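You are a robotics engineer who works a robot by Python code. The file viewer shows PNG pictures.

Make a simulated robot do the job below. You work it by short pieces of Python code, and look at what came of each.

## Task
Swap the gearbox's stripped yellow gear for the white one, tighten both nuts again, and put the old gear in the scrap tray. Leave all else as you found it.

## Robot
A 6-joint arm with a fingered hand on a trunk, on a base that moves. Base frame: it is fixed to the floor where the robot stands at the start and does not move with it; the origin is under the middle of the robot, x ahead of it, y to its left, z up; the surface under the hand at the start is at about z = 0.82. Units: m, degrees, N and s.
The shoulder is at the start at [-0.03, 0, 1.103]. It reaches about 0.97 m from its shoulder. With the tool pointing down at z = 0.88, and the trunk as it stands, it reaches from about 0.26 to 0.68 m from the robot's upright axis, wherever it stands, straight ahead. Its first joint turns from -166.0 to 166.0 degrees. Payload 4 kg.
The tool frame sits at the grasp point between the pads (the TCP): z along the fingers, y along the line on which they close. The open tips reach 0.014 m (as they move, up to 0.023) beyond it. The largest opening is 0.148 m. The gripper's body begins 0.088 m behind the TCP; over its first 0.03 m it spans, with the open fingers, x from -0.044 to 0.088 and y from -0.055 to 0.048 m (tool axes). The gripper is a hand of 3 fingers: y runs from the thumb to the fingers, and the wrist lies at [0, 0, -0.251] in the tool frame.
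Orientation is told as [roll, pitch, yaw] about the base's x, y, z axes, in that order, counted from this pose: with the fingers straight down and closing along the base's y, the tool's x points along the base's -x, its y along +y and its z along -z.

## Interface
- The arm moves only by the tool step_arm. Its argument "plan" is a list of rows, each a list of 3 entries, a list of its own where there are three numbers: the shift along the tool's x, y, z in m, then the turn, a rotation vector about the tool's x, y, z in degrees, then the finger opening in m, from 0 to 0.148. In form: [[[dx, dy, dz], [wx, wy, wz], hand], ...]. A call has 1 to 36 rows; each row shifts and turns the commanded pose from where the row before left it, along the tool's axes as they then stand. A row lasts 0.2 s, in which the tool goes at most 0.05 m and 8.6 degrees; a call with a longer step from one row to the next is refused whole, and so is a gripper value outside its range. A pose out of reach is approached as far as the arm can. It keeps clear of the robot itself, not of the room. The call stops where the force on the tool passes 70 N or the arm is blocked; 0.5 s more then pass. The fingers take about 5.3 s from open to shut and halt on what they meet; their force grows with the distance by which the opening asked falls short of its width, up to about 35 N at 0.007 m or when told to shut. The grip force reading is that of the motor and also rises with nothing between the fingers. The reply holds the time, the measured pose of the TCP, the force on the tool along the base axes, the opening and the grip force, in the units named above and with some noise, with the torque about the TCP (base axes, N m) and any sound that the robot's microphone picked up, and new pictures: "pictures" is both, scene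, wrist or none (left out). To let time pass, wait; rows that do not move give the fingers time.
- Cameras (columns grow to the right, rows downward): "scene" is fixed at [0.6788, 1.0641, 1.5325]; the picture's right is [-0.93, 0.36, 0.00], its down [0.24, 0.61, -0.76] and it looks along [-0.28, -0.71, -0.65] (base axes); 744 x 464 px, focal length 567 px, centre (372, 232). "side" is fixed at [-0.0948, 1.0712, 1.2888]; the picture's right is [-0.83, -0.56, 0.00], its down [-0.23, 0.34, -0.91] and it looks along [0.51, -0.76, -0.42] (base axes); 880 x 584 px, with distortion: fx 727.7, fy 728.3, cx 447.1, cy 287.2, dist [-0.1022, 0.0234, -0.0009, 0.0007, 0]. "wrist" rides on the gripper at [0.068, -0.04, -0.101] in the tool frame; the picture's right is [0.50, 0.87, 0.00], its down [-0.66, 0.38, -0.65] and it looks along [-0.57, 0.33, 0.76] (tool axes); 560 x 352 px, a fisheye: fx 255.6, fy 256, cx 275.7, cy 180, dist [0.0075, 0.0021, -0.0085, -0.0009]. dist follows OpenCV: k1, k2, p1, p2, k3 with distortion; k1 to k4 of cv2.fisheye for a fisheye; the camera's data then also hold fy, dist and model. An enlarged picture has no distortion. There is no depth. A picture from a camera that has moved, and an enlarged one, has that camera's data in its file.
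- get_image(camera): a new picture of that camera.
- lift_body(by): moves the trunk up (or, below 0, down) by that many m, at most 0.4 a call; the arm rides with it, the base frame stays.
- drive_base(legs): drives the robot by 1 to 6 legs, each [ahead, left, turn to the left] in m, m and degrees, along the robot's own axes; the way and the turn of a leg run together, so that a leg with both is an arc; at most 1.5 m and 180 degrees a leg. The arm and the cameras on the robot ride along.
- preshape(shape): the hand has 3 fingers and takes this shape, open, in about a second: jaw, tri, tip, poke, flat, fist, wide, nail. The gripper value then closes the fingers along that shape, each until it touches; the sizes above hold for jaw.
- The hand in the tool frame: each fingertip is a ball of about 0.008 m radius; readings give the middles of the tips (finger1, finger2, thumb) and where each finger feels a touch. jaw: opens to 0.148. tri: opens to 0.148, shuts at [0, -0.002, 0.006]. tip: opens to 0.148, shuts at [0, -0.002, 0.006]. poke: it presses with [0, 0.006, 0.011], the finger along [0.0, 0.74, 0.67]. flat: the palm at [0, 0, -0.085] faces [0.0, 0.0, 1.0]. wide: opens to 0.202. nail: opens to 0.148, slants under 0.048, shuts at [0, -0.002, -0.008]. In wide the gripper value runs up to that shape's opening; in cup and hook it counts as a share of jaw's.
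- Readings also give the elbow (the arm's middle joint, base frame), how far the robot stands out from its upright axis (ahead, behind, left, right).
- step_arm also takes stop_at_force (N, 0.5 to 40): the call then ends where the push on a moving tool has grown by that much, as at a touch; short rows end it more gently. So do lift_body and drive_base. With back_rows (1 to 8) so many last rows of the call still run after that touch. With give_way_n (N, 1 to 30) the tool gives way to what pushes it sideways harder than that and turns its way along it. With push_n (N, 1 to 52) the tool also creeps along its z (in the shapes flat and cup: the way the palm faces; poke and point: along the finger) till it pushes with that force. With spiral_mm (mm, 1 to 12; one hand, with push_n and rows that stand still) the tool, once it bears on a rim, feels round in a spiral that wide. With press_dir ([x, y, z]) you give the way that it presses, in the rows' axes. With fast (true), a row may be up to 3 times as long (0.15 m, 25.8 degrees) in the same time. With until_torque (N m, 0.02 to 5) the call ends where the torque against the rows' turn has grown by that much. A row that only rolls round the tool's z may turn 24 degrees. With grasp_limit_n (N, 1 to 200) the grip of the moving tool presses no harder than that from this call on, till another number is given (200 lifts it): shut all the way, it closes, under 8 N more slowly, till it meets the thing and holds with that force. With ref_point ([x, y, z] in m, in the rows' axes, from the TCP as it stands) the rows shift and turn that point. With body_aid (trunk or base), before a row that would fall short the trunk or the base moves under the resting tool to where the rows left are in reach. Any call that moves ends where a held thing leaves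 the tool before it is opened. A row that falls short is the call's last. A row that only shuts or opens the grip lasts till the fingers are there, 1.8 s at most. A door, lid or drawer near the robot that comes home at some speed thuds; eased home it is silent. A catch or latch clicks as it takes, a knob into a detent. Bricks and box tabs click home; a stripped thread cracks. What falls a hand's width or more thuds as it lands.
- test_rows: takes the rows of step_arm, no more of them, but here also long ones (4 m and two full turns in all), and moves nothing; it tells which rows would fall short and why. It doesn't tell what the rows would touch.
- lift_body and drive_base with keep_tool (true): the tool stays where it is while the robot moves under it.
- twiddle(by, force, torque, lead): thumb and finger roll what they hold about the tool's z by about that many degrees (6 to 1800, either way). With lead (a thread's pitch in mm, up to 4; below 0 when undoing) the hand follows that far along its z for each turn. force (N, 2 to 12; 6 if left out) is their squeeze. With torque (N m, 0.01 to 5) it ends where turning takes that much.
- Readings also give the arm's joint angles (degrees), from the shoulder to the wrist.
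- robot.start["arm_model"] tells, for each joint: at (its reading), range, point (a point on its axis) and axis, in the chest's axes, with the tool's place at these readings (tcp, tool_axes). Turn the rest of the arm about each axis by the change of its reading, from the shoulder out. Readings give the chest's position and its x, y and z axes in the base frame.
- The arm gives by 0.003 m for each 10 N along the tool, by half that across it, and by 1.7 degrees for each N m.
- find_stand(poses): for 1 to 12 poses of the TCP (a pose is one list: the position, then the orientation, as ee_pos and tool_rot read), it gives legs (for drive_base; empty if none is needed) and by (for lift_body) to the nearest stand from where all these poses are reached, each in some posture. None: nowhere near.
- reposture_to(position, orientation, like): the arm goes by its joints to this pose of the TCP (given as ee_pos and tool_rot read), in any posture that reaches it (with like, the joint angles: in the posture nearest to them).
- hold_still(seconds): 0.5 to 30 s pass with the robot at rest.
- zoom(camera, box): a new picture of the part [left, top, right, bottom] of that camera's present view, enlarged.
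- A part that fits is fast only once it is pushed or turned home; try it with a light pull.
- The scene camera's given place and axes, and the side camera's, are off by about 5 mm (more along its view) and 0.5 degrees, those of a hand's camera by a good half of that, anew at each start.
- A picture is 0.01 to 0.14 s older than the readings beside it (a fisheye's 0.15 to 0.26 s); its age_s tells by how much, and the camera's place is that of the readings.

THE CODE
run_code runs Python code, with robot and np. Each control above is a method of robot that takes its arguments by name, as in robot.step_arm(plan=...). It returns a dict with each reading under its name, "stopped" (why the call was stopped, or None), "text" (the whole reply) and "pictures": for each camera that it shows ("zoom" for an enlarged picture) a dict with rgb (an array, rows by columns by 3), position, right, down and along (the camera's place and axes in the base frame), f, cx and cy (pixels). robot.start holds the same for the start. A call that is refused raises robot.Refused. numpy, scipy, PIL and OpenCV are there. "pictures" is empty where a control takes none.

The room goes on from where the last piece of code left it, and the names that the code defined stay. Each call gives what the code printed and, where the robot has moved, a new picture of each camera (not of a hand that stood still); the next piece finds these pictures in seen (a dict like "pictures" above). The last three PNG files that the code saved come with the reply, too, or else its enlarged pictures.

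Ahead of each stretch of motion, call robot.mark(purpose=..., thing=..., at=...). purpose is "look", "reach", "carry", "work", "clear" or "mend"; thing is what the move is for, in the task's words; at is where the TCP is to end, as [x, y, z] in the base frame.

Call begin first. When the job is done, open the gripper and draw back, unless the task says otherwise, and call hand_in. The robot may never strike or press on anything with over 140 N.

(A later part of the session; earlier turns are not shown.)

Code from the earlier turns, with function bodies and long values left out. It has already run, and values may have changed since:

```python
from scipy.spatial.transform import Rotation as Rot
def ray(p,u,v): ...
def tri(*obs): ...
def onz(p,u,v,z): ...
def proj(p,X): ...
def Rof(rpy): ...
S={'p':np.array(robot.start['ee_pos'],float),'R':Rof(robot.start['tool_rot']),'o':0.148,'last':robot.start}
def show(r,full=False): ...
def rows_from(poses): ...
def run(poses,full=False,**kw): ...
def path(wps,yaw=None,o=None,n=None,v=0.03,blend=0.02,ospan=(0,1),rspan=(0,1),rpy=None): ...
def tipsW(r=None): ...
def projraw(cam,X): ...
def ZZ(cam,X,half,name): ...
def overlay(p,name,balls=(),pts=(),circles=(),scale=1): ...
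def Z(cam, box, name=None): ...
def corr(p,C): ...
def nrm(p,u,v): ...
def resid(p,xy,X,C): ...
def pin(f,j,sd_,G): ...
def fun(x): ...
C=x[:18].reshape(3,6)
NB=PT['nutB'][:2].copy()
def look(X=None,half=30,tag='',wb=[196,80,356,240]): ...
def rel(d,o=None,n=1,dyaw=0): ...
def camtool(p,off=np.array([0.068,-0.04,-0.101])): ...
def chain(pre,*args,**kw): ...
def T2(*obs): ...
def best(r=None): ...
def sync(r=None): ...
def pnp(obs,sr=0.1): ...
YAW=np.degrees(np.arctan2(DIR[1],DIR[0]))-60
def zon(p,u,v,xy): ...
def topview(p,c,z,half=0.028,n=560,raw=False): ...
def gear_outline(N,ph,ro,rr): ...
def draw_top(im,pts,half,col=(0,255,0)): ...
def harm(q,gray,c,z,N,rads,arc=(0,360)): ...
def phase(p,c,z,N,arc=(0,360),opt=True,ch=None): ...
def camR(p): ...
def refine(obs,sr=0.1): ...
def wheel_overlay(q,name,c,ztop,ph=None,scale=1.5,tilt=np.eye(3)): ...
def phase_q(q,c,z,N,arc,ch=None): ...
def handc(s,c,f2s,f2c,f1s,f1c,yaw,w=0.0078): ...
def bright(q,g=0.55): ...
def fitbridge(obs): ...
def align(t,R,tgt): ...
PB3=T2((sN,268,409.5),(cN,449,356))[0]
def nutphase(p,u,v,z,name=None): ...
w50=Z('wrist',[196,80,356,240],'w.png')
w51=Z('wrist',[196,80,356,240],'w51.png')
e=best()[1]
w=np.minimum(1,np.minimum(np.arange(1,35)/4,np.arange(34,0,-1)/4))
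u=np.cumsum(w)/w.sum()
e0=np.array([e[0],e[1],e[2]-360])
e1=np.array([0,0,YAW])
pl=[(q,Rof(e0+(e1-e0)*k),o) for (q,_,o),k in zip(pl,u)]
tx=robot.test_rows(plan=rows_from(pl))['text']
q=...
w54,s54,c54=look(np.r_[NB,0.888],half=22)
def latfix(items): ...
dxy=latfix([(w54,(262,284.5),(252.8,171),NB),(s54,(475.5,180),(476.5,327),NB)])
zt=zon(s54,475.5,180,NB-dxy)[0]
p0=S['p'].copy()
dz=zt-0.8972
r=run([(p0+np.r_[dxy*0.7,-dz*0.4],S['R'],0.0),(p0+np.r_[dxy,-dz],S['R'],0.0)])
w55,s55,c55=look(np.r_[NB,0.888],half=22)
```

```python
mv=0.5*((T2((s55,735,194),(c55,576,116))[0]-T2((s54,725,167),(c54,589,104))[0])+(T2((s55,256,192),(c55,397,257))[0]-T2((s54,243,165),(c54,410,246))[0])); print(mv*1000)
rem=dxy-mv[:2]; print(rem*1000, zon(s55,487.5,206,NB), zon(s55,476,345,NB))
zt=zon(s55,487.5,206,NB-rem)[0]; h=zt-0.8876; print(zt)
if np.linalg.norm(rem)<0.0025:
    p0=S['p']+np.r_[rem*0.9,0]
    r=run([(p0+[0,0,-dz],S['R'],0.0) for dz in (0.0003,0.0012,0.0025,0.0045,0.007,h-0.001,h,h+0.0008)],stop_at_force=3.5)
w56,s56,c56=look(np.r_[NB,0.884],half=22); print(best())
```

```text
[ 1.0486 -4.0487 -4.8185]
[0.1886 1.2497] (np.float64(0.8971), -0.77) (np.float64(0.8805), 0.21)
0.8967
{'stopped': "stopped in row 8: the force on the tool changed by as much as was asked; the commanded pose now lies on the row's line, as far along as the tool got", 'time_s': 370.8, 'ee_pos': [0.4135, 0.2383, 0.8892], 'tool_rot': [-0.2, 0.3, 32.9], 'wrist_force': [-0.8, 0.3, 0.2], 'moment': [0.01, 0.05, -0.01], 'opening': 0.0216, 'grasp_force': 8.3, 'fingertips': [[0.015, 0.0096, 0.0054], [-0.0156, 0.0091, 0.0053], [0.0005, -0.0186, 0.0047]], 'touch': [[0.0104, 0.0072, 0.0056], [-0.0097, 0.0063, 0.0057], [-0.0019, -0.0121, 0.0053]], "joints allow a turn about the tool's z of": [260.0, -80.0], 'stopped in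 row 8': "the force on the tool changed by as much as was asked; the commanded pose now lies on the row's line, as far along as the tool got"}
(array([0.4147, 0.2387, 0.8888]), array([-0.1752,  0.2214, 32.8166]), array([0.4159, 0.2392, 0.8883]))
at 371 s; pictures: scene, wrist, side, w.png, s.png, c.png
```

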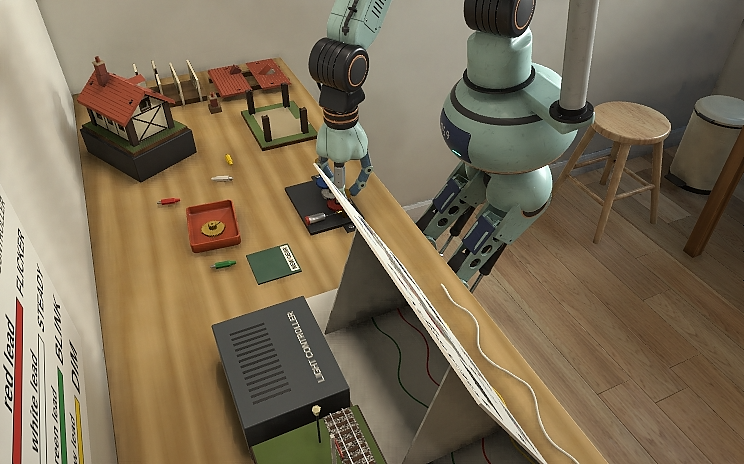

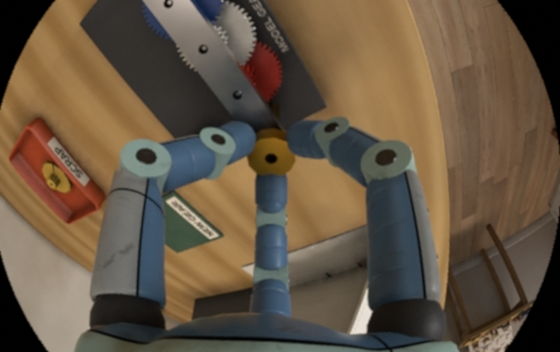

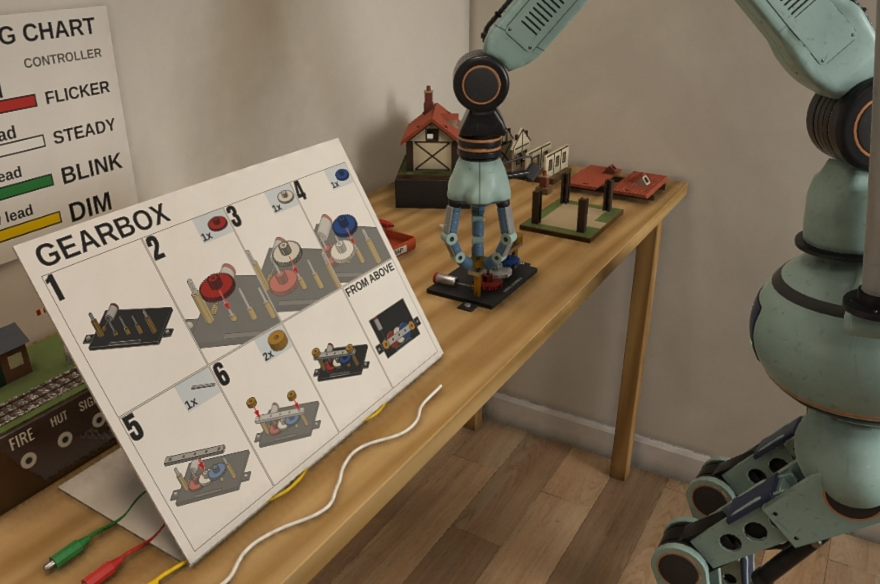

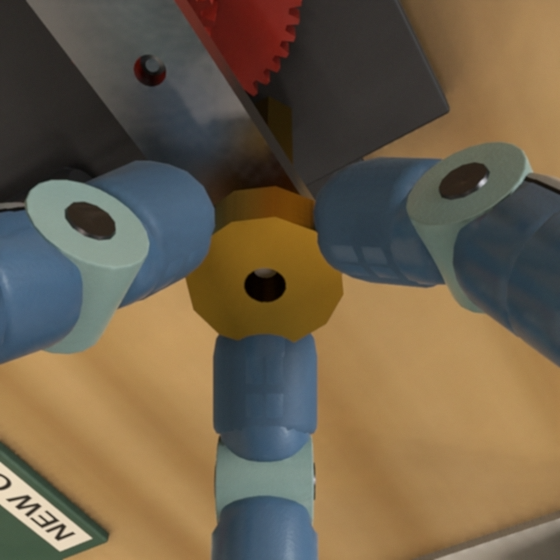

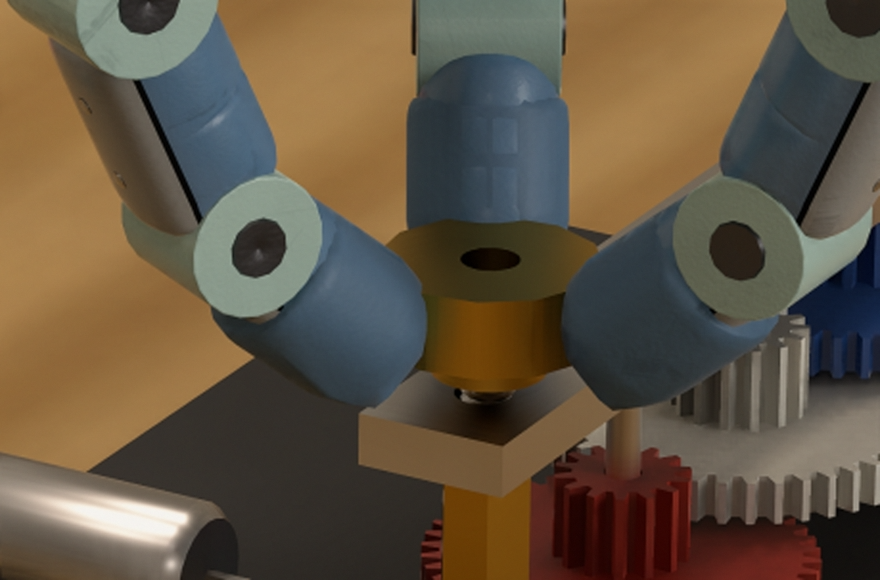

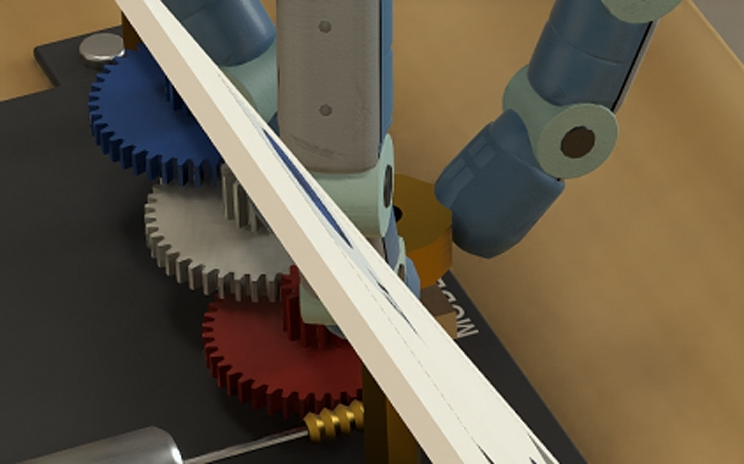

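```python
print('nut top',zon(s56,490.5,258.5,NB), nutphase(w56,265,285,0.8875)[:2])
robot.mark(purpose='work',thing='second nut',at=[*NB,0.8876])
r=robot.twiddle(by=1260,lead=0.35,torque=0.25,force=12); show(r)
w57,s57,c57=look(np.r_[NB,0.884],half=22); print(best(), r['joint angles'])
```

```text
nut top (np.float64(0.8877), 0.19) (np.float64(26.4), array([ 0.0473, -0.0296, 12.7367]))
{'stopped': 'the grip shut on nothing', 'time_s': 434.4, 'ee_pos': [0.4147, 0.2503, 0.8833], 'tool_rot': [-0.6, -0.9, -26.5], 'wrist_force': [0.4, 2.6, -0.4], 'mean force': [0.94, 3.27, 0.12], 'moment': [0.01, 0.0, 0.0], 'opening': 0.04, 'grasp_force': 12.5, 'fingertips': [[0.0075, 0.0027, 0.0043], [-0.0138, 0.0045, 0.0033], [0.0003, -0.036, 0.0039]], 'touch': [[0.0035, -0.0025, 0.0039], [-0.0106, 0.001, 0.0028], None], 'fingers rolled': 960.0, 'strokes': 6}
(array([0.4154, 0.25  , 0.8833]), array([ -0.6163,  -0.945 , -26.5462]), array([0.4161, 0.2497, 0.8834])) [-30.4, 30.3, 0.0, 102.4, -8.5, 40.1, -26.7]
at 436 s; pictures: scene, wrist, side, w.png, s.png, c.png
```

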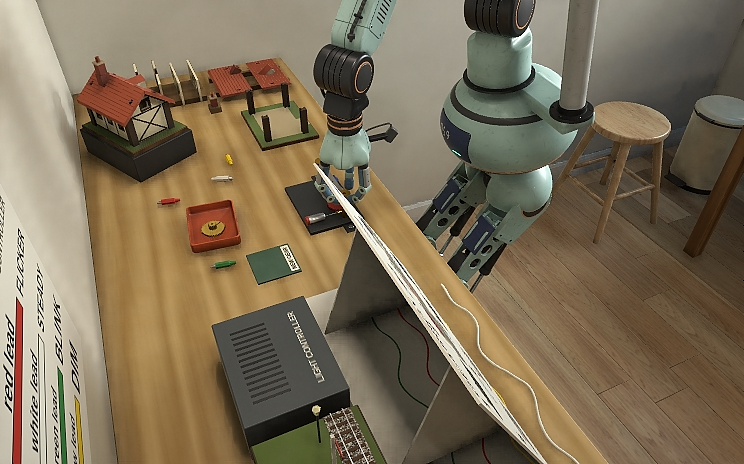

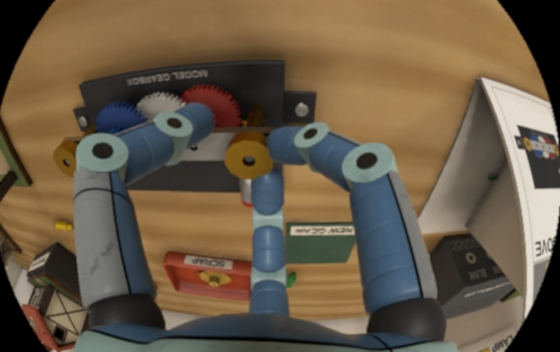

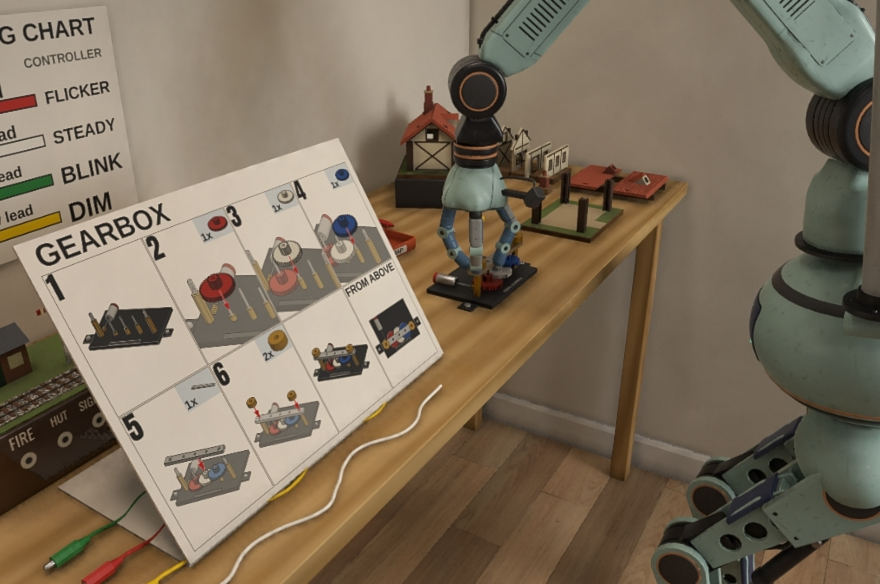

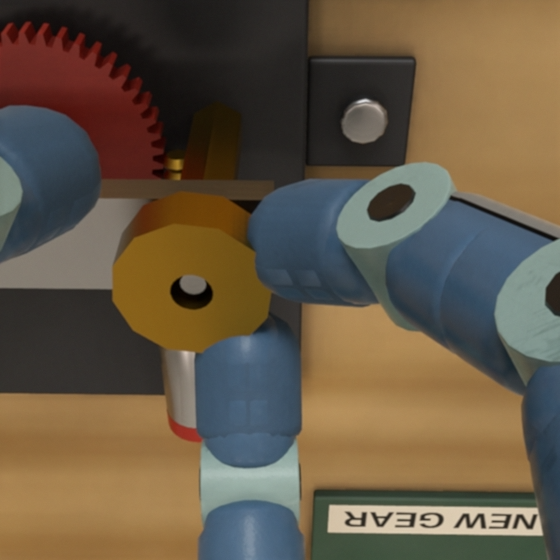

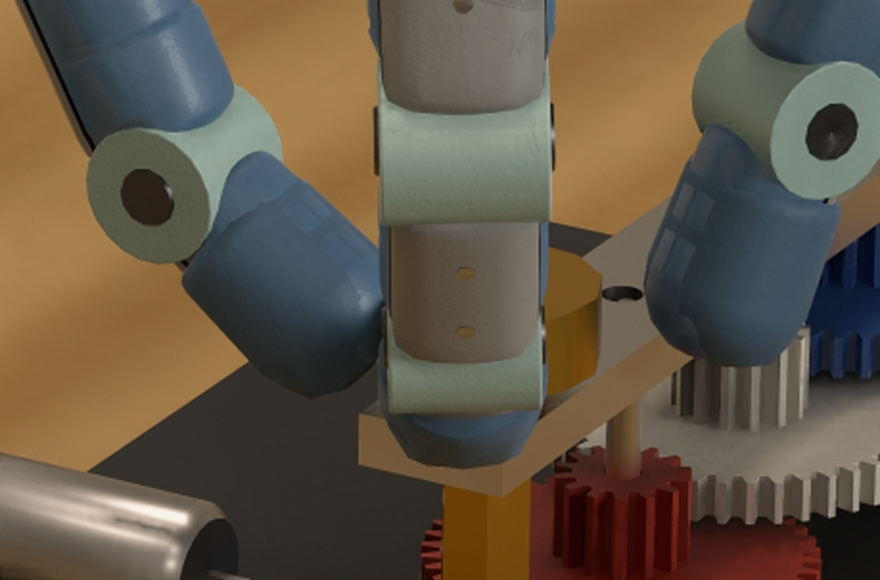

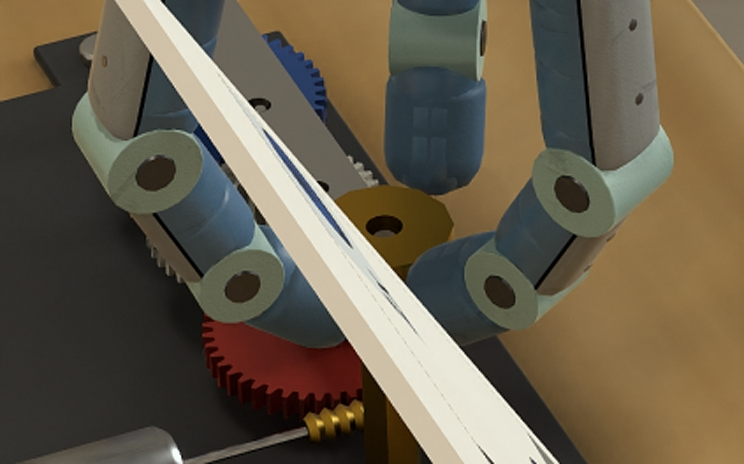

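```python
print('nut',zon(c57,384,225,NB))
sync(); p0=S['p'].copy()
robot.mark(purpose='mend',thing='second nut',at=[*NB,0.888])
r=run(rel([0,0,0],o=0.056))
sync(); p0=S['p'].copy()
r=run(path([[*p0[:2],0.8895],[*NB,0.8882]],yaw=-26.5,n=5,blend=0.002))
w58,s58,c58=look(np.r_[NB,0.884],half=26); print(best())
```

```text
nut (np.float64(0.8851), 0.09)
{'stopped': None, 'time_s': 438.6, 'ee_pos': [0.4148, 0.2483, 0.8846], 'tool_rot': [-0.6, -0.9, -26.5], 'wrist_force': [0.1, 0.2, -0.7], 'mean force': [-0.27, 0.91, -0.07], 'moment': [0.02, 0.02, -0.02], 'opening': 0.0563, 'grasp_force': 0.1, 'fingertips': [[0.0318, 0.0179, 0.006], [-0.031, 0.018, 0.0057], [-0.0005, -0.0357, 0.0067]], "joints allow a turn about the tool's z of": [200.0, -140.0]}
{'stopped': None, 'time_s': 439.9, 'ee_pos': [0.414, 0.2388, 0.889], 'tool_rot': [-0.1, -0.5, -26.7], 'wrist_force': [-0.7, -0.4, 0.0], 'moment': [-0.01, 0.03, 0.02], 'opening': 0.0565, 'grasp_force': 0.2, 'fingertips': [[0.0318, 0.0179, 0.006], [-0.031, 0.018, 0.0057], [-0.0005, -0.0357, 0.0067]], "joints allow a turn about the tool's z of": [200.0, -140.0]}
(array([0.4152, 0.2389, 0.8886]), array([ -0.1369,  -0.4439, -26.5811]), array([0.4164, 0.2389, 0.8881]))
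at 440 s; pictures: scene, wrist, side, w.png, s.png, c.png
```

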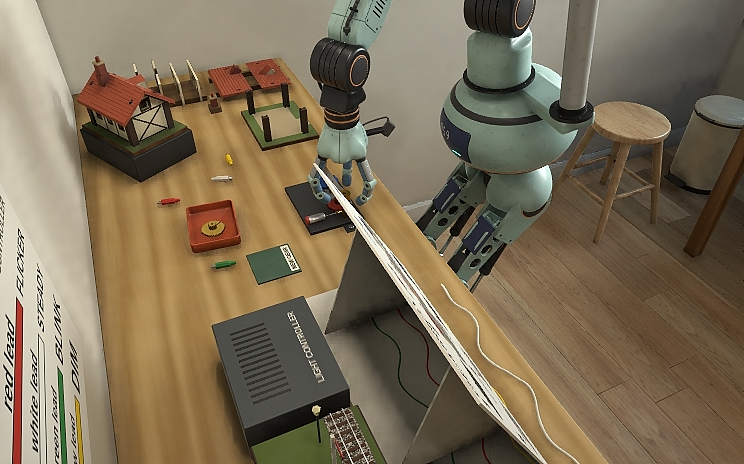

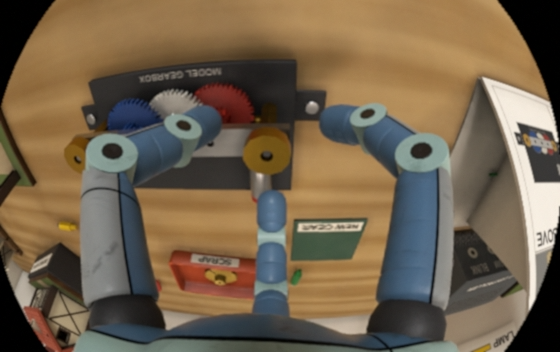

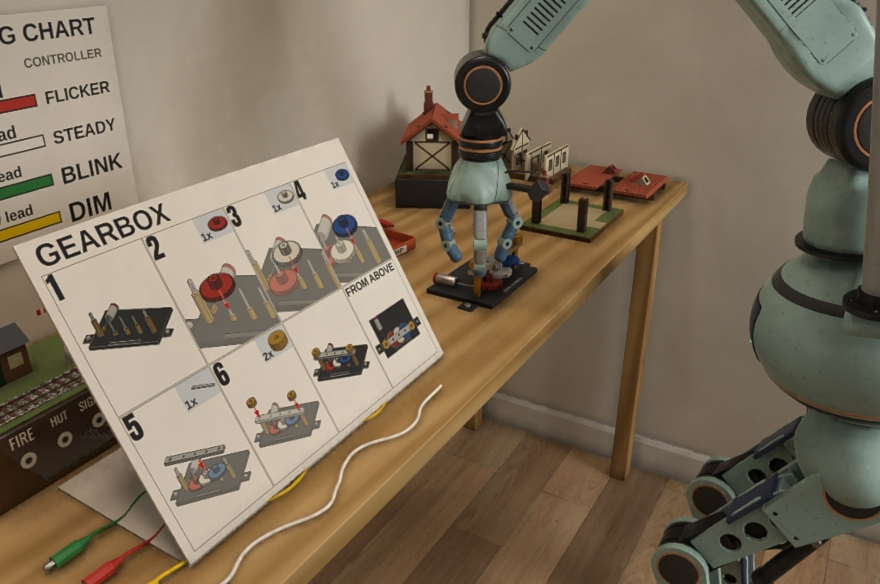

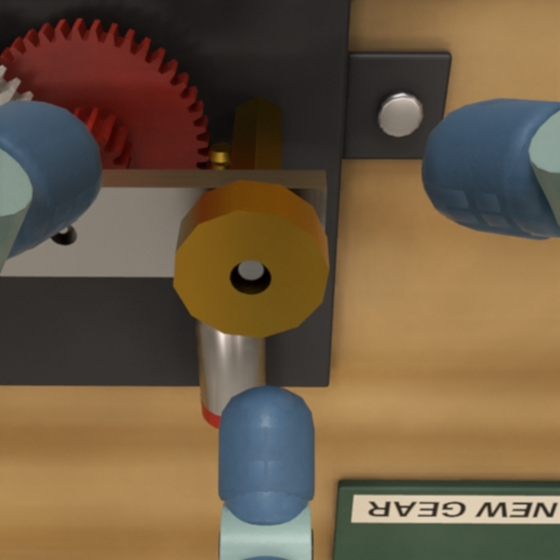

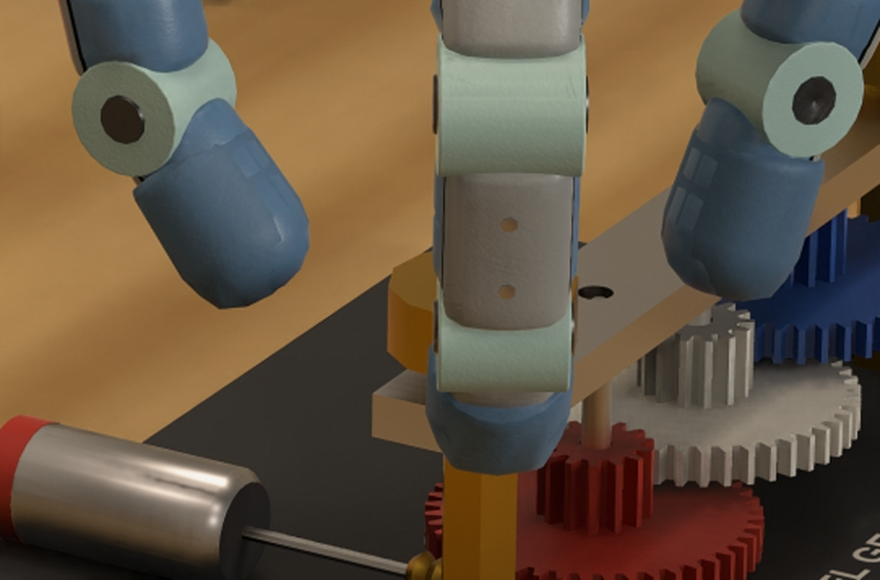

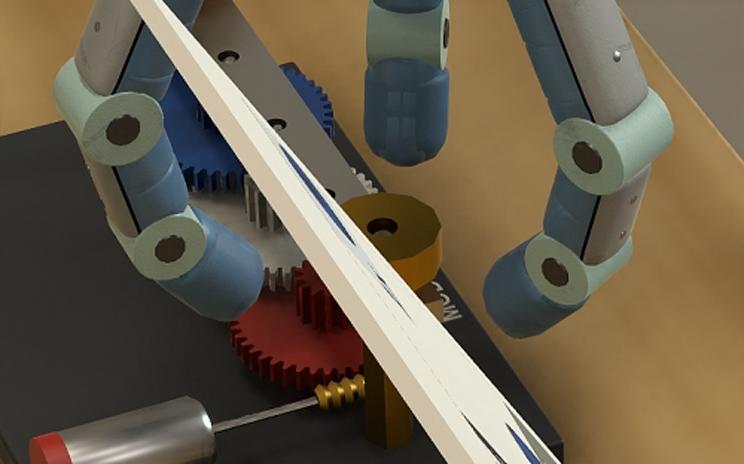

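```python
robot.mark(purpose='reach',thing='second nut',at=[*NB,0.888])
r=run(rel([0,0,0],o=0.033))
w59,s59,c59=look(np.r_[NB,0.884],half=26); print(best(), nutphase(w59,263,280,0.885)[:2])
```

```text
{'stopped': None, 'time_s': 441.2, 'ee_pos': [0.4142, 0.2391, 0.8891], 'tool_rot': [-0.1, -0.5, -26.7], 'wrist_force': [1.0, -0.1, 0.6], 'mean force': [0.0, -0.18, -0.19], 'moment': [-0.01, -0.02, -0.01], 'opening': 0.0328, 'grasp_force': 0.1, 'fingertips': [[0.0189, 0.0111, 0.0039], [-0.0167, 0.0098, 0.0044], [0.0007, -0.0219, 0.0051]], "joints allow a turn about the tool's z of": [200.0, -140.0]}
(array([0.4153, 0.2392, 0.8887]), array([ -0.1456,  -0.4531, -26.5875]), array([0.4165, 0.2393, 0.8883])) (np.float64(11.4), array([-0.6032,  0.4149, 12.7766]))
at 441 s; pictures: scene, wrist, side, w.png, s.png, c.png
```

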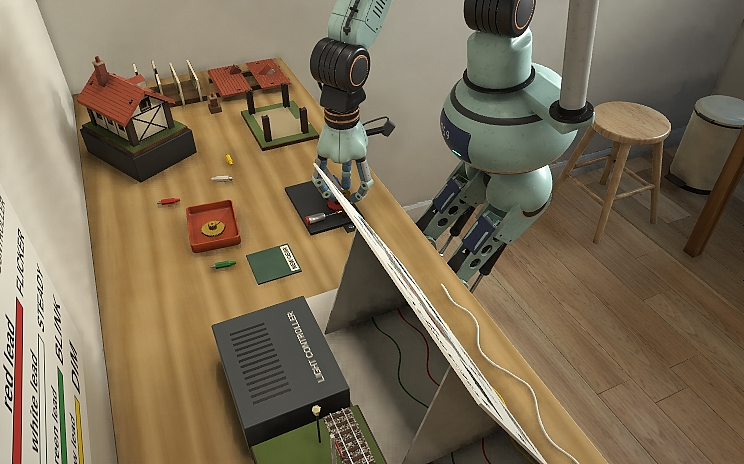

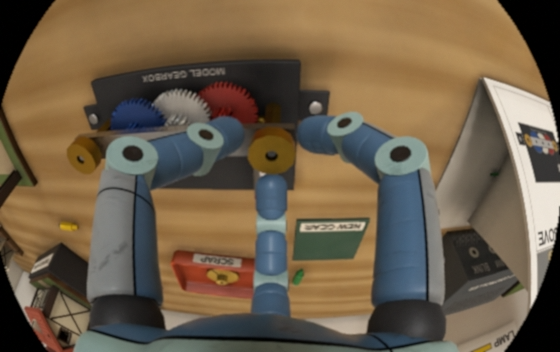

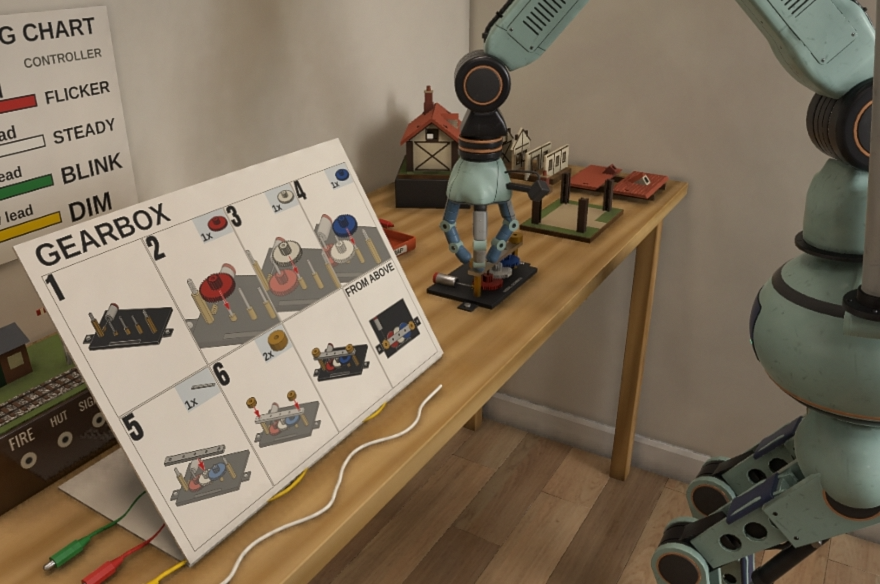

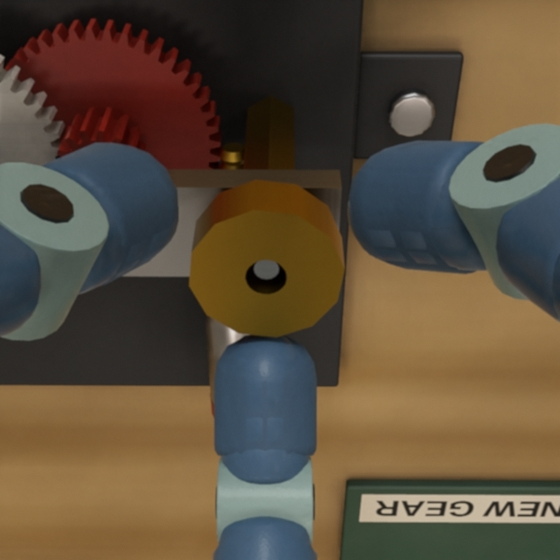

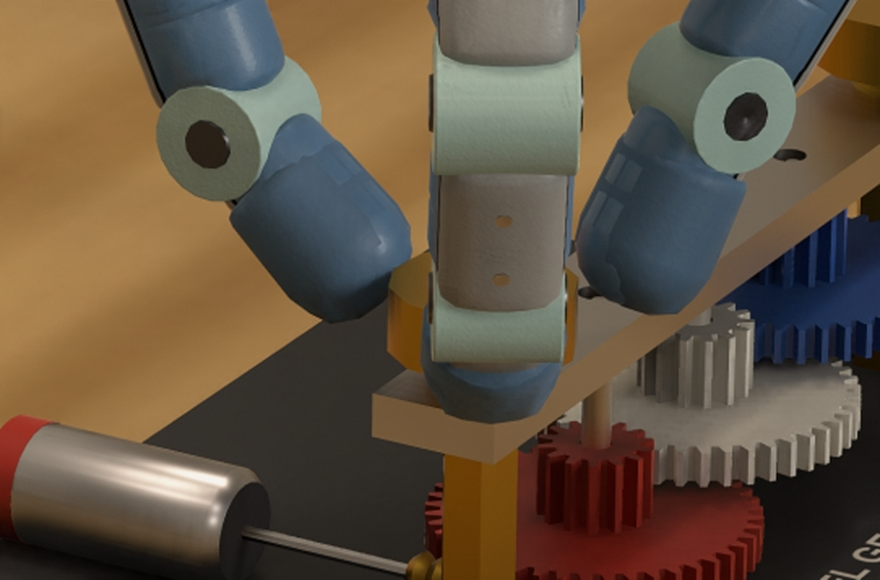

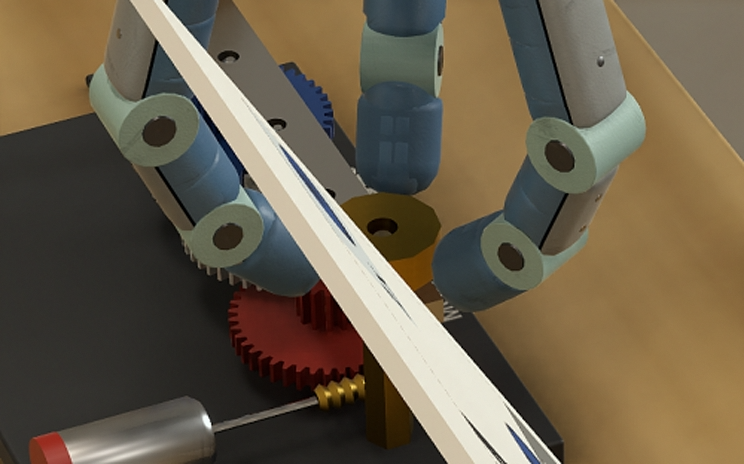

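```python
robot.mark(purpose='work',thing='second nut',at=[*NB,0.888])
S['R']=Rof(best()[1])
r=run(rel([0,0.0005,-0.0002],o=0.0)*3,grasp_limit_n=14)
if r.get('touch') and all(t is not None for t in r['touch']):
    y0=r['tool_rot'][2]; ang=np.cumsum([3,5]+[7]*15+[3.7]*19)
    pl=[(S['p']+[0,0,-0.001*a/360],Rot.from_euler('z',-a,degrees=True).as_matrix()@S['R'],0.0) for a in ang]
    tx=robot.test_rows(plan=rows_from(pl))['text']; print(ang[-1],tx)
    if 'every row' in tx:
        r=run(pl,until_torque=0.24); print('turned',(y0-r['tool_rot'][2])%360)
w60,s60,c60=look(np.r_[NB,0.884],half=26); print(best())
```

```text
{'stopped': None, 'time_s': 442.8, 'ee_pos': [0.4143, 0.2399, 0.8877], 'tool_rot': [-0.2, -0.5, -26.7], 'wrist_force': [0.3, -0.5, 1.0], 'mean force': [-0.32, -0.23, -0.2], 'moment': [-0.03, -0.01, 0.01], 'opening': 0.0192, 'grasp_force': 13.8, 'fingertips': [[0.014, 0.0094, 0.006], [-0.0139, 0.0086, 0.0052], [-0.0009, -0.0172, 0.0054]], 'touch': [[0.0095, 0.0048, 0.0054], [-0.0113, 0.005, 0.0047], [-0.0002, -0.0119, 0.0064]], "joints allow a turn about the tool's z of": [200.0, -140.0]}
183.29999999999984 every row is in reach
fingertips at the last pose, as now bent (base frame): [[0.422, 0.225, 0.882], [0.398, 0.239, 0.884], [0.423, 0.254, 0.883]]
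{'stopped': None, 'time_s': 450.4, 'ee_pos': [0.4142, 0.2384, 0.8885], 'tool_rot': [0.0, -0.7, 150.2], 'wrist_force': [-0.6, -2.1, 0.3], 'moment': [-0.01, -0.01, 0.1], 'opening': 0.0195, 'grasp_force': 13.9, 'fingertips': [[0.0149, 0.0075, 0.0057], [-0.0139, 0.0086, 0.0052], [-0.0009, -0.0172, 0.0054]], 'touch': [[0.0115, 0.0034, 0.0059], [-0.0112, 0.005, 0.0044], [-0.0003, -0.0111, 0.0059]], "joints allow a turn about the tool's z of": [20.0, -320.0]}
turned 183.10000000000002
(array([0.4146, 0.2385, 0.8886]), array([ -0.029 ,  -0.8091, 150.1518]), array([0.4151, 0.2385, 0.8887]))
at 450 s; pictures: scene, wrist, side, w.png, s.png, c.png
```

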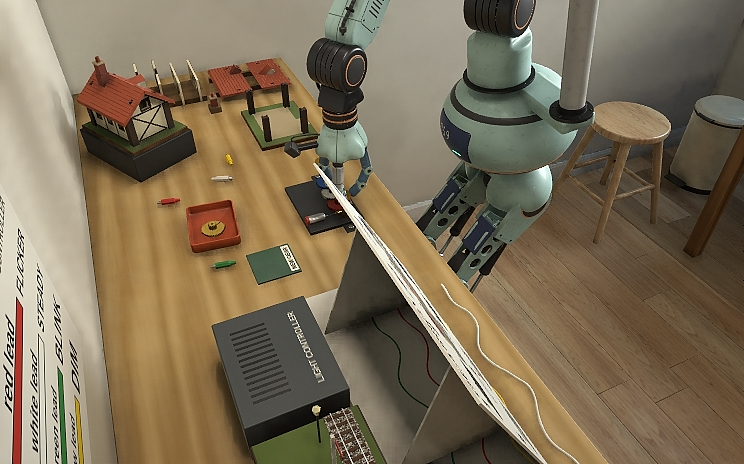

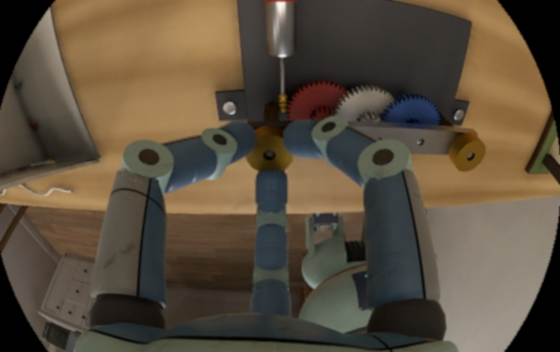

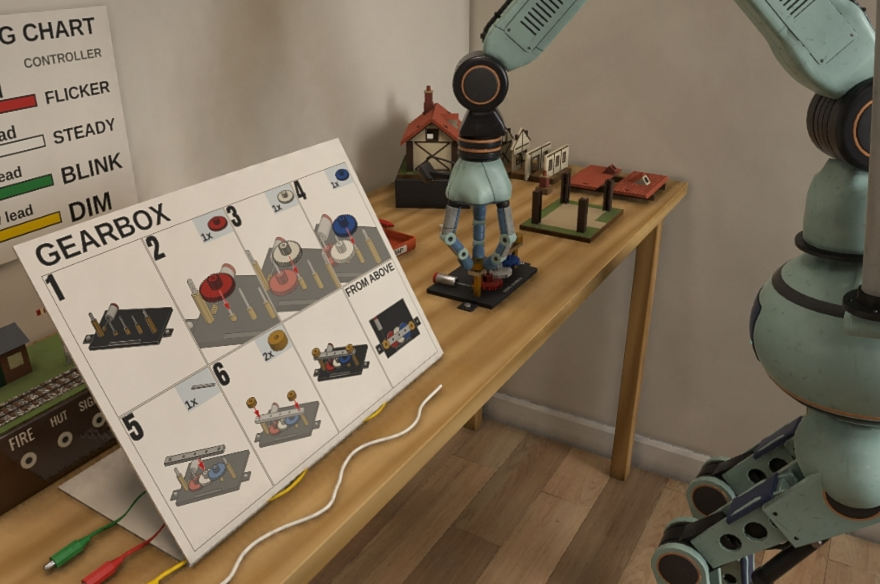

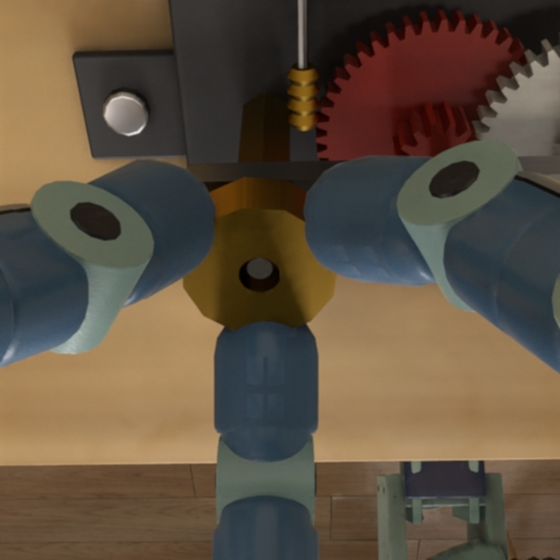

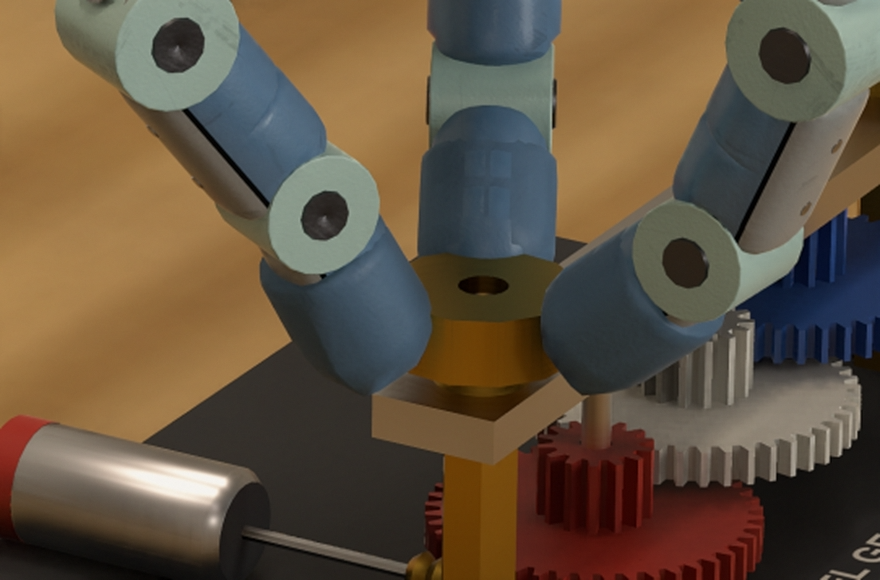

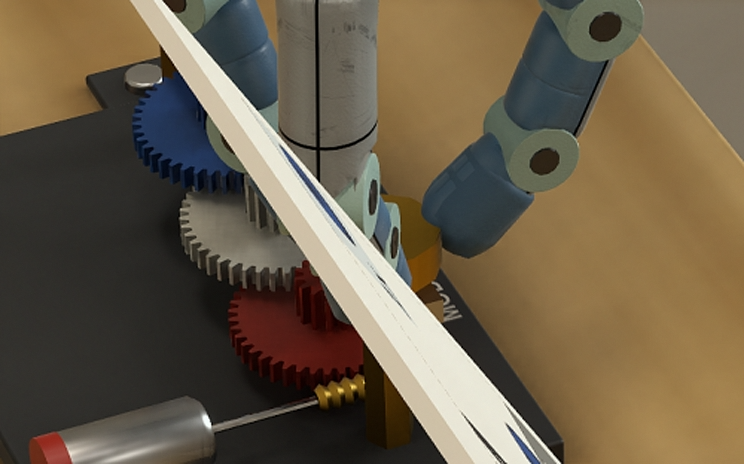

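```python
print(zon(s60,483.5,285,NB), nutphase(w60,259.5,274,0.8846)[:2], S['last']['joint angles'])
for A in (20,18,16,15,14,12):
    pl=rel([0,0,0],n=6,dyaw=-A); tx=robot.test_rows(plan=rows_from(pl))['text']
    if 'every row' in tx: break
print(A,tx)
r=run(pl+[pl[-1]]*2,until_torque=0.16)
w61=Z('wrist',[196,80,356,240],'w.png'); print(nutphase(w61,261,274,0.8846)[:2], r['joint angles'])
```

```text
(np.float64(0.8846), 0.1) (np.float64(10.8), array([-0.1389,  0.0658, 12.8927])) [-28.4, 29.3, 0.0, 103.2, -5.2, 40.4, 152.1]
20 every row is in reach
fingertips at the last pose, as now bent (base frame): [[0.418, 0.223, 0.882], [0.399, 0.244, 0.884], [0.428, 0.251, 0.883]]
{'stopped': None, 'time_s': 453.1, 'ee_pos': [0.4144, 0.2397, 0.8882], 'tool_rot': [-0.2, -1.1, 130.6], 'wrist_force': [0.6, 3.4, -0.1], 'mean force': [0.06, 0.57, -0.01], 'moment': [0.02, -0.02, 0.05], 'opening': 0.019, 'grasp_force': 13.9, 'fingertips': [[0.0164, 0.0066, 0.0056], [-0.0153, 0.0048, 0.0047], [-0.0009, -0.0172, 0.0054]], 'touch': [[0.0122, 0.0045, 0.0063], [-0.0102, 0.0037, 0.0045], [0.0005, -0.0116, 0.0066]], "joints allow a turn about the tool's z of": [0.0, -340.0]}
(np.float64(27.0), array([ 0.1378, -0.823 , 12.7881])) [-28.3, 29.1, 0.0, 103.4, -4.6, 40.0, 171.0]
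at 453 s; pictures: scene, wrist, side, w.png
```

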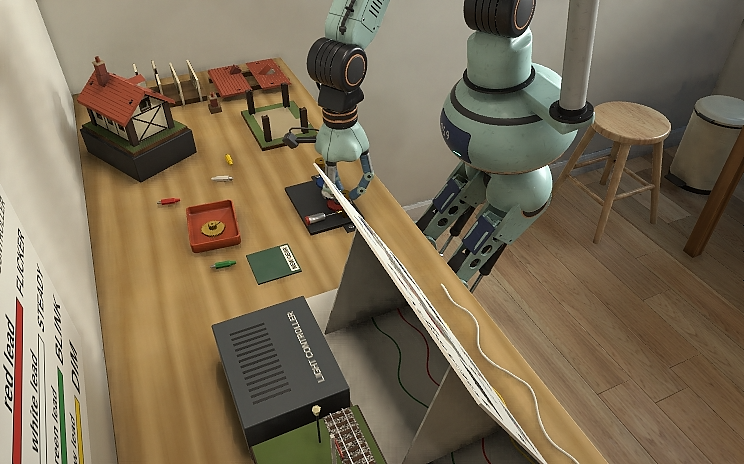

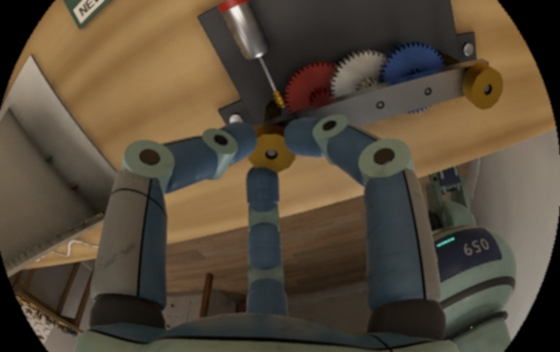

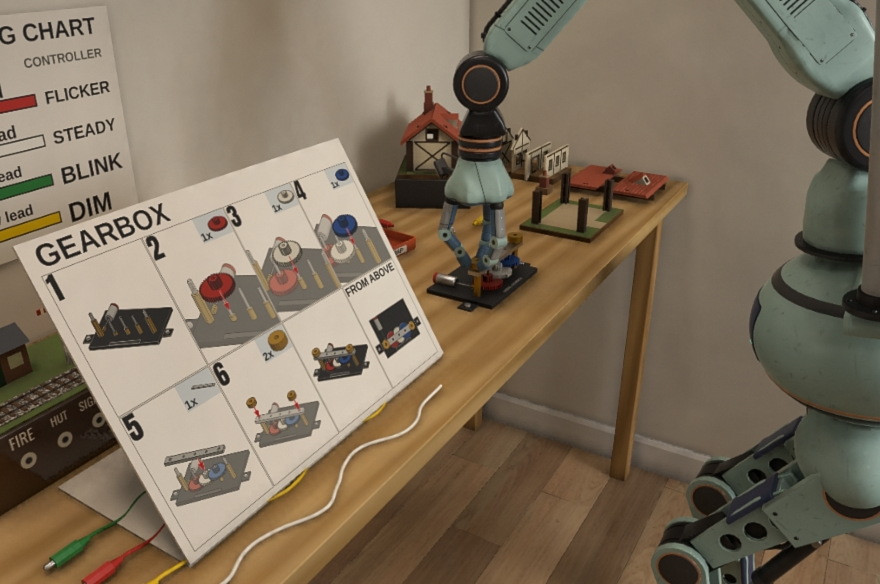

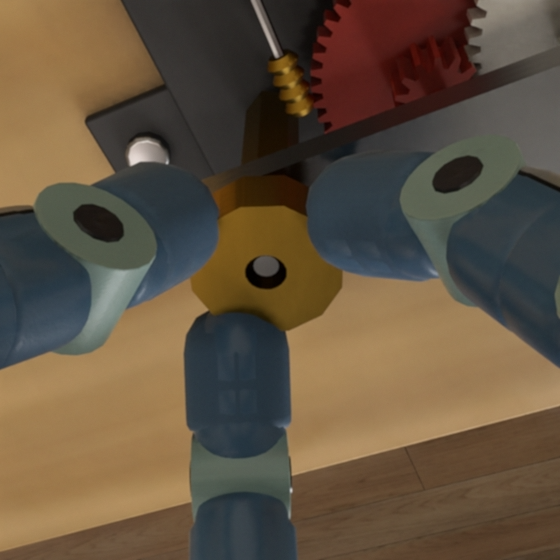

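```python
r=run(rel([0,0,0],o=0.036,n=2))
w62=Z('wrist',[196,80,356,240],'w62.png'); print(nutphase(w62,265,274,0.8846)[:2])
sync()
r=run(path([[*NB,0.8874]],yaw=200.6,n=13))
r=run(rel([0,0,0],o=0.031))
w63,s63,c63=look(np.r_[NB,0.884],half=26); print(best(), nutphase(w63,264,280,0.8846)[:2])
```

```text
{'stopped': None, 'time_s': 455.0, 'ee_pos': [0.4145, 0.2397, 0.8881], 'tool_rot': [-0.2, -1.1, 130.5], 'wrist_force': [0.1, -0.5, -0.8], 'mean force': [0.15, 0.79, -0.73], 'moment': [0.01, 0.01, 0.03], 'opening': 0.0368, 'grasp_force': 0.1, 'fingertips': [[0.0229, 0.0127, 0.0066], [-0.0237, 0.0129, 0.0061], [-0.0006, -0.026, 0.0065]], "joints allow a turn about the tool's z of": [0.0, -340.0]}
(np.float64(28.5), array([ 1.3024,  0.6061, 12.7328]))
{'stopped': None, 'time_s': 457.9, 'ee_pos': [0.4136, 0.2384, 0.8873], 'tool_rot': [0.1, 0.2, -159.8], 'wrist_force': [-0.6, -0.8, 0.0], 'moment': [-0.03, -0.02, -0.02], 'opening': 0.0368, 'grasp_force': 0.0, 'fingertips': [[0.0229, 0.0127, 0.0066], [-0.0237, 0.0129, 0.0061], [-0.0006, -0.026, 0.0065]], "joints allow a turn about the tool's z of": [70.0, -270.0]}
{'stopped': None, 'time_s': 459.0, 'ee_pos': [0.4136, 0.2385, 0.8874], 'tool_rot': [0.1, 0.2, -159.9], 'wrist_force': [0.0, 0.2, -0.8], 'mean force': [0.11, -0.37, -0.09], 'moment': [-0.03, 0.02, 0.02], 'opening': 0.0308, 'grasp_force': 0.0, 'fingertips': [[0.0192, 0.0117, 0.0058], [-0.0222, 0.0115, 0.006], [-0.0005, -0.0229, 0.0062]], "joints allow a turn about the tool's z of": [70.0, -270.0]}
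(array([0.4153, 0.2386, 0.8869]), array([   0.1416,    0.2101, -159.8858]), array([0.4171, 0.2388, 0.8864])) (np.float64(27.4), array([ 0.1037,  0.1323, 12.7157]))
at 459 s; pictures: scene, wrist, side, w.png, s.png, c.png
```

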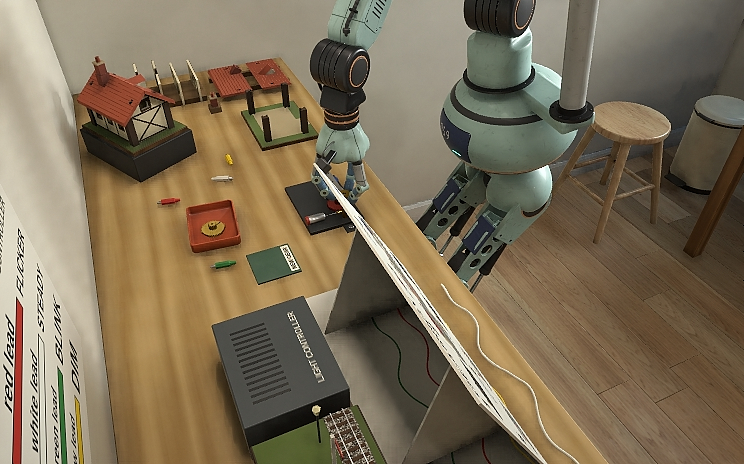

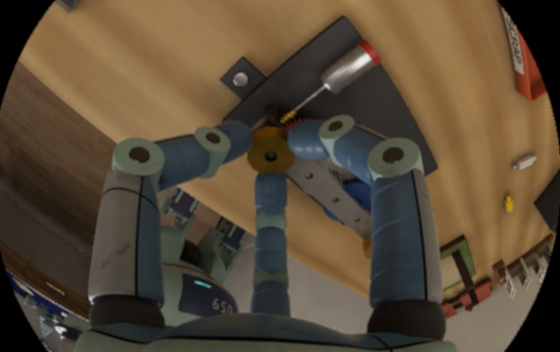

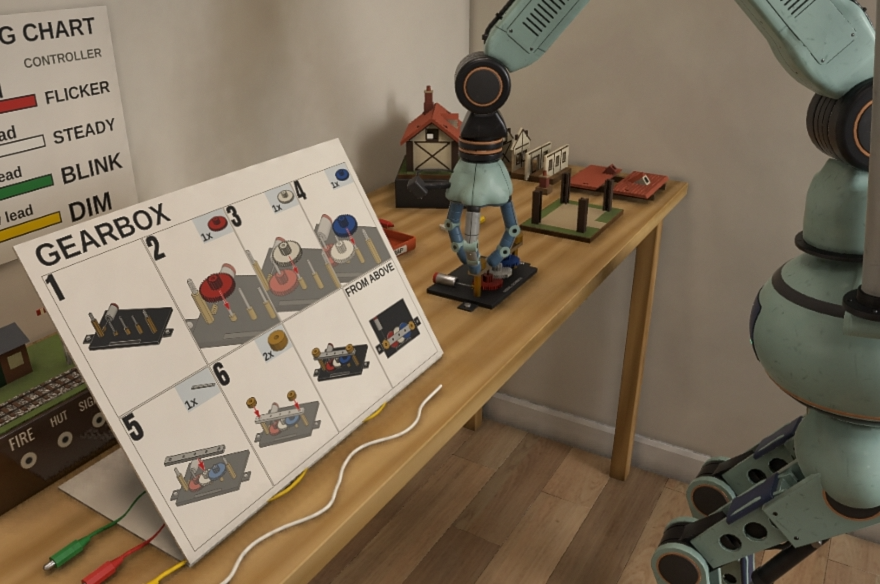

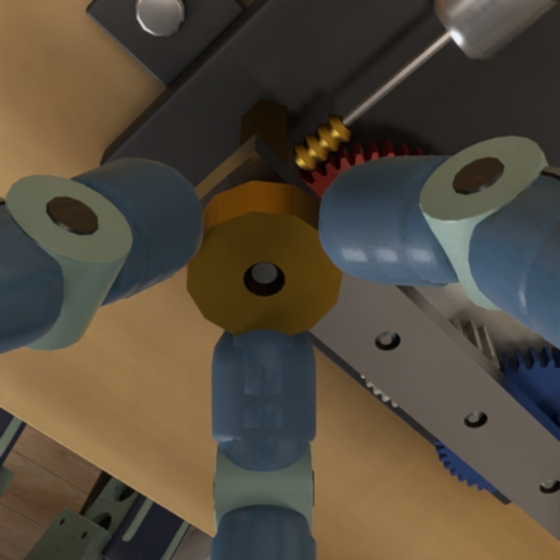

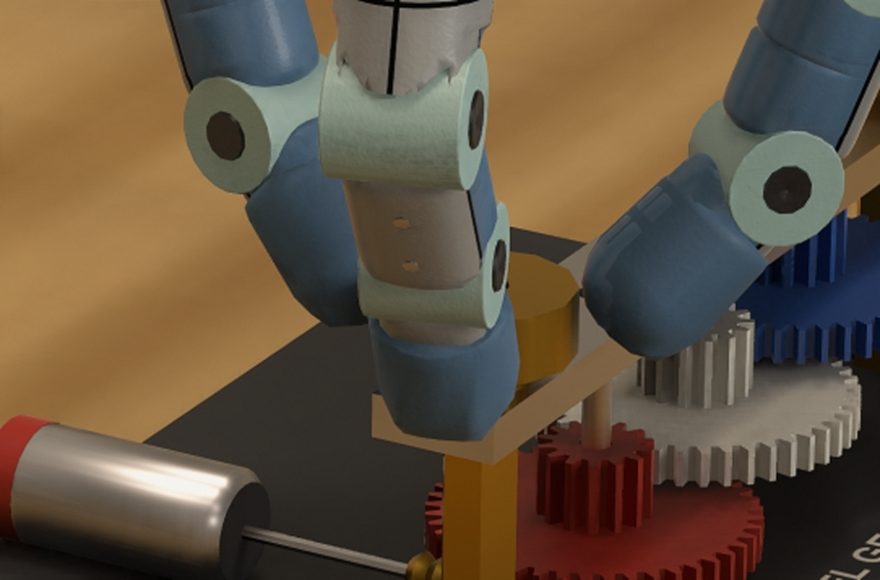

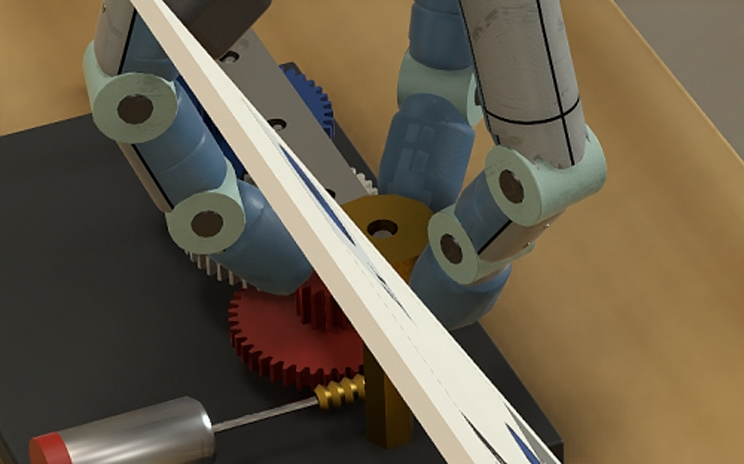

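```python
r=run(rel([0,0,0],o=0.0,n=2),grasp_limit_n=14)
if r.get('touch') and all(t is not None for t in r['touch']):
    y0=r['tool_rot'][2]
    r=run(rel([0,0,0],n=12,dyaw=-30),until_torque=0.24); print('turned',(y0-r['tool_rot'][2])%360)
w64=Z('wrist',[196,80,356,240],'w.png'); print(nutphase(w64,266,279,0.8846)[:2])
```

```text
{'stopped': None, 'time_s': 460.4, 'ee_pos': [0.4139, 0.2387, 0.8868], 'tool_rot': [0.1, 0.2, -159.9], 'wrist_force': [0.7, 1.6, 0.5], 'mean force': [0.56, 0.28, 0.25], 'moment': [0.05, -0.04, 0.0], 'opening': 0.0212, 'grasp_force': 10.2, 'fingertips': [[0.0152, 0.0094, 0.005], [-0.0145, 0.0085, 0.0054], [0.0001, -0.0174, 0.0043]], 'touch': [[0.0105, 0.0068, 0.0049], [-0.0097, 0.0056, 0.0051], [-0.0012, -0.0115, 0.005]], "joints allow a turn about the tool's z of": [70.0, -270.0]}
{'stopped': None, 'time_s': 465.1, 'ee_pos': [0.4133, 0.2381, 0.8866], 'tool_rot': [0.0, 0.1, 170.7], 'wrist_force': [-1.5, -2.0, -0.3], 'moment': [0.01, 0.01, 0.2], 'opening': 0.0203, 'grasp_force': 13.9, 'fingertips': [[0.0145, 0.009, 0.0047], [-0.0124, 0.0088, 0.0043], [-0.0006, -0.0176, 0.0057]], 'touch': [[0.0096, 0.0046, 0.0046], [-0.0095, 0.005, 0.005], [-0.0001, -0.013, 0.0063]], "joints allow a turn about the tool's z of": [40.0, -300.0]}
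turned 29.399999999999977
(np.float64(16.8), array([ 0.1118,  1.3338, 12.8521]))
at 465 s; pictures: scene, wrist, side, w.png
```

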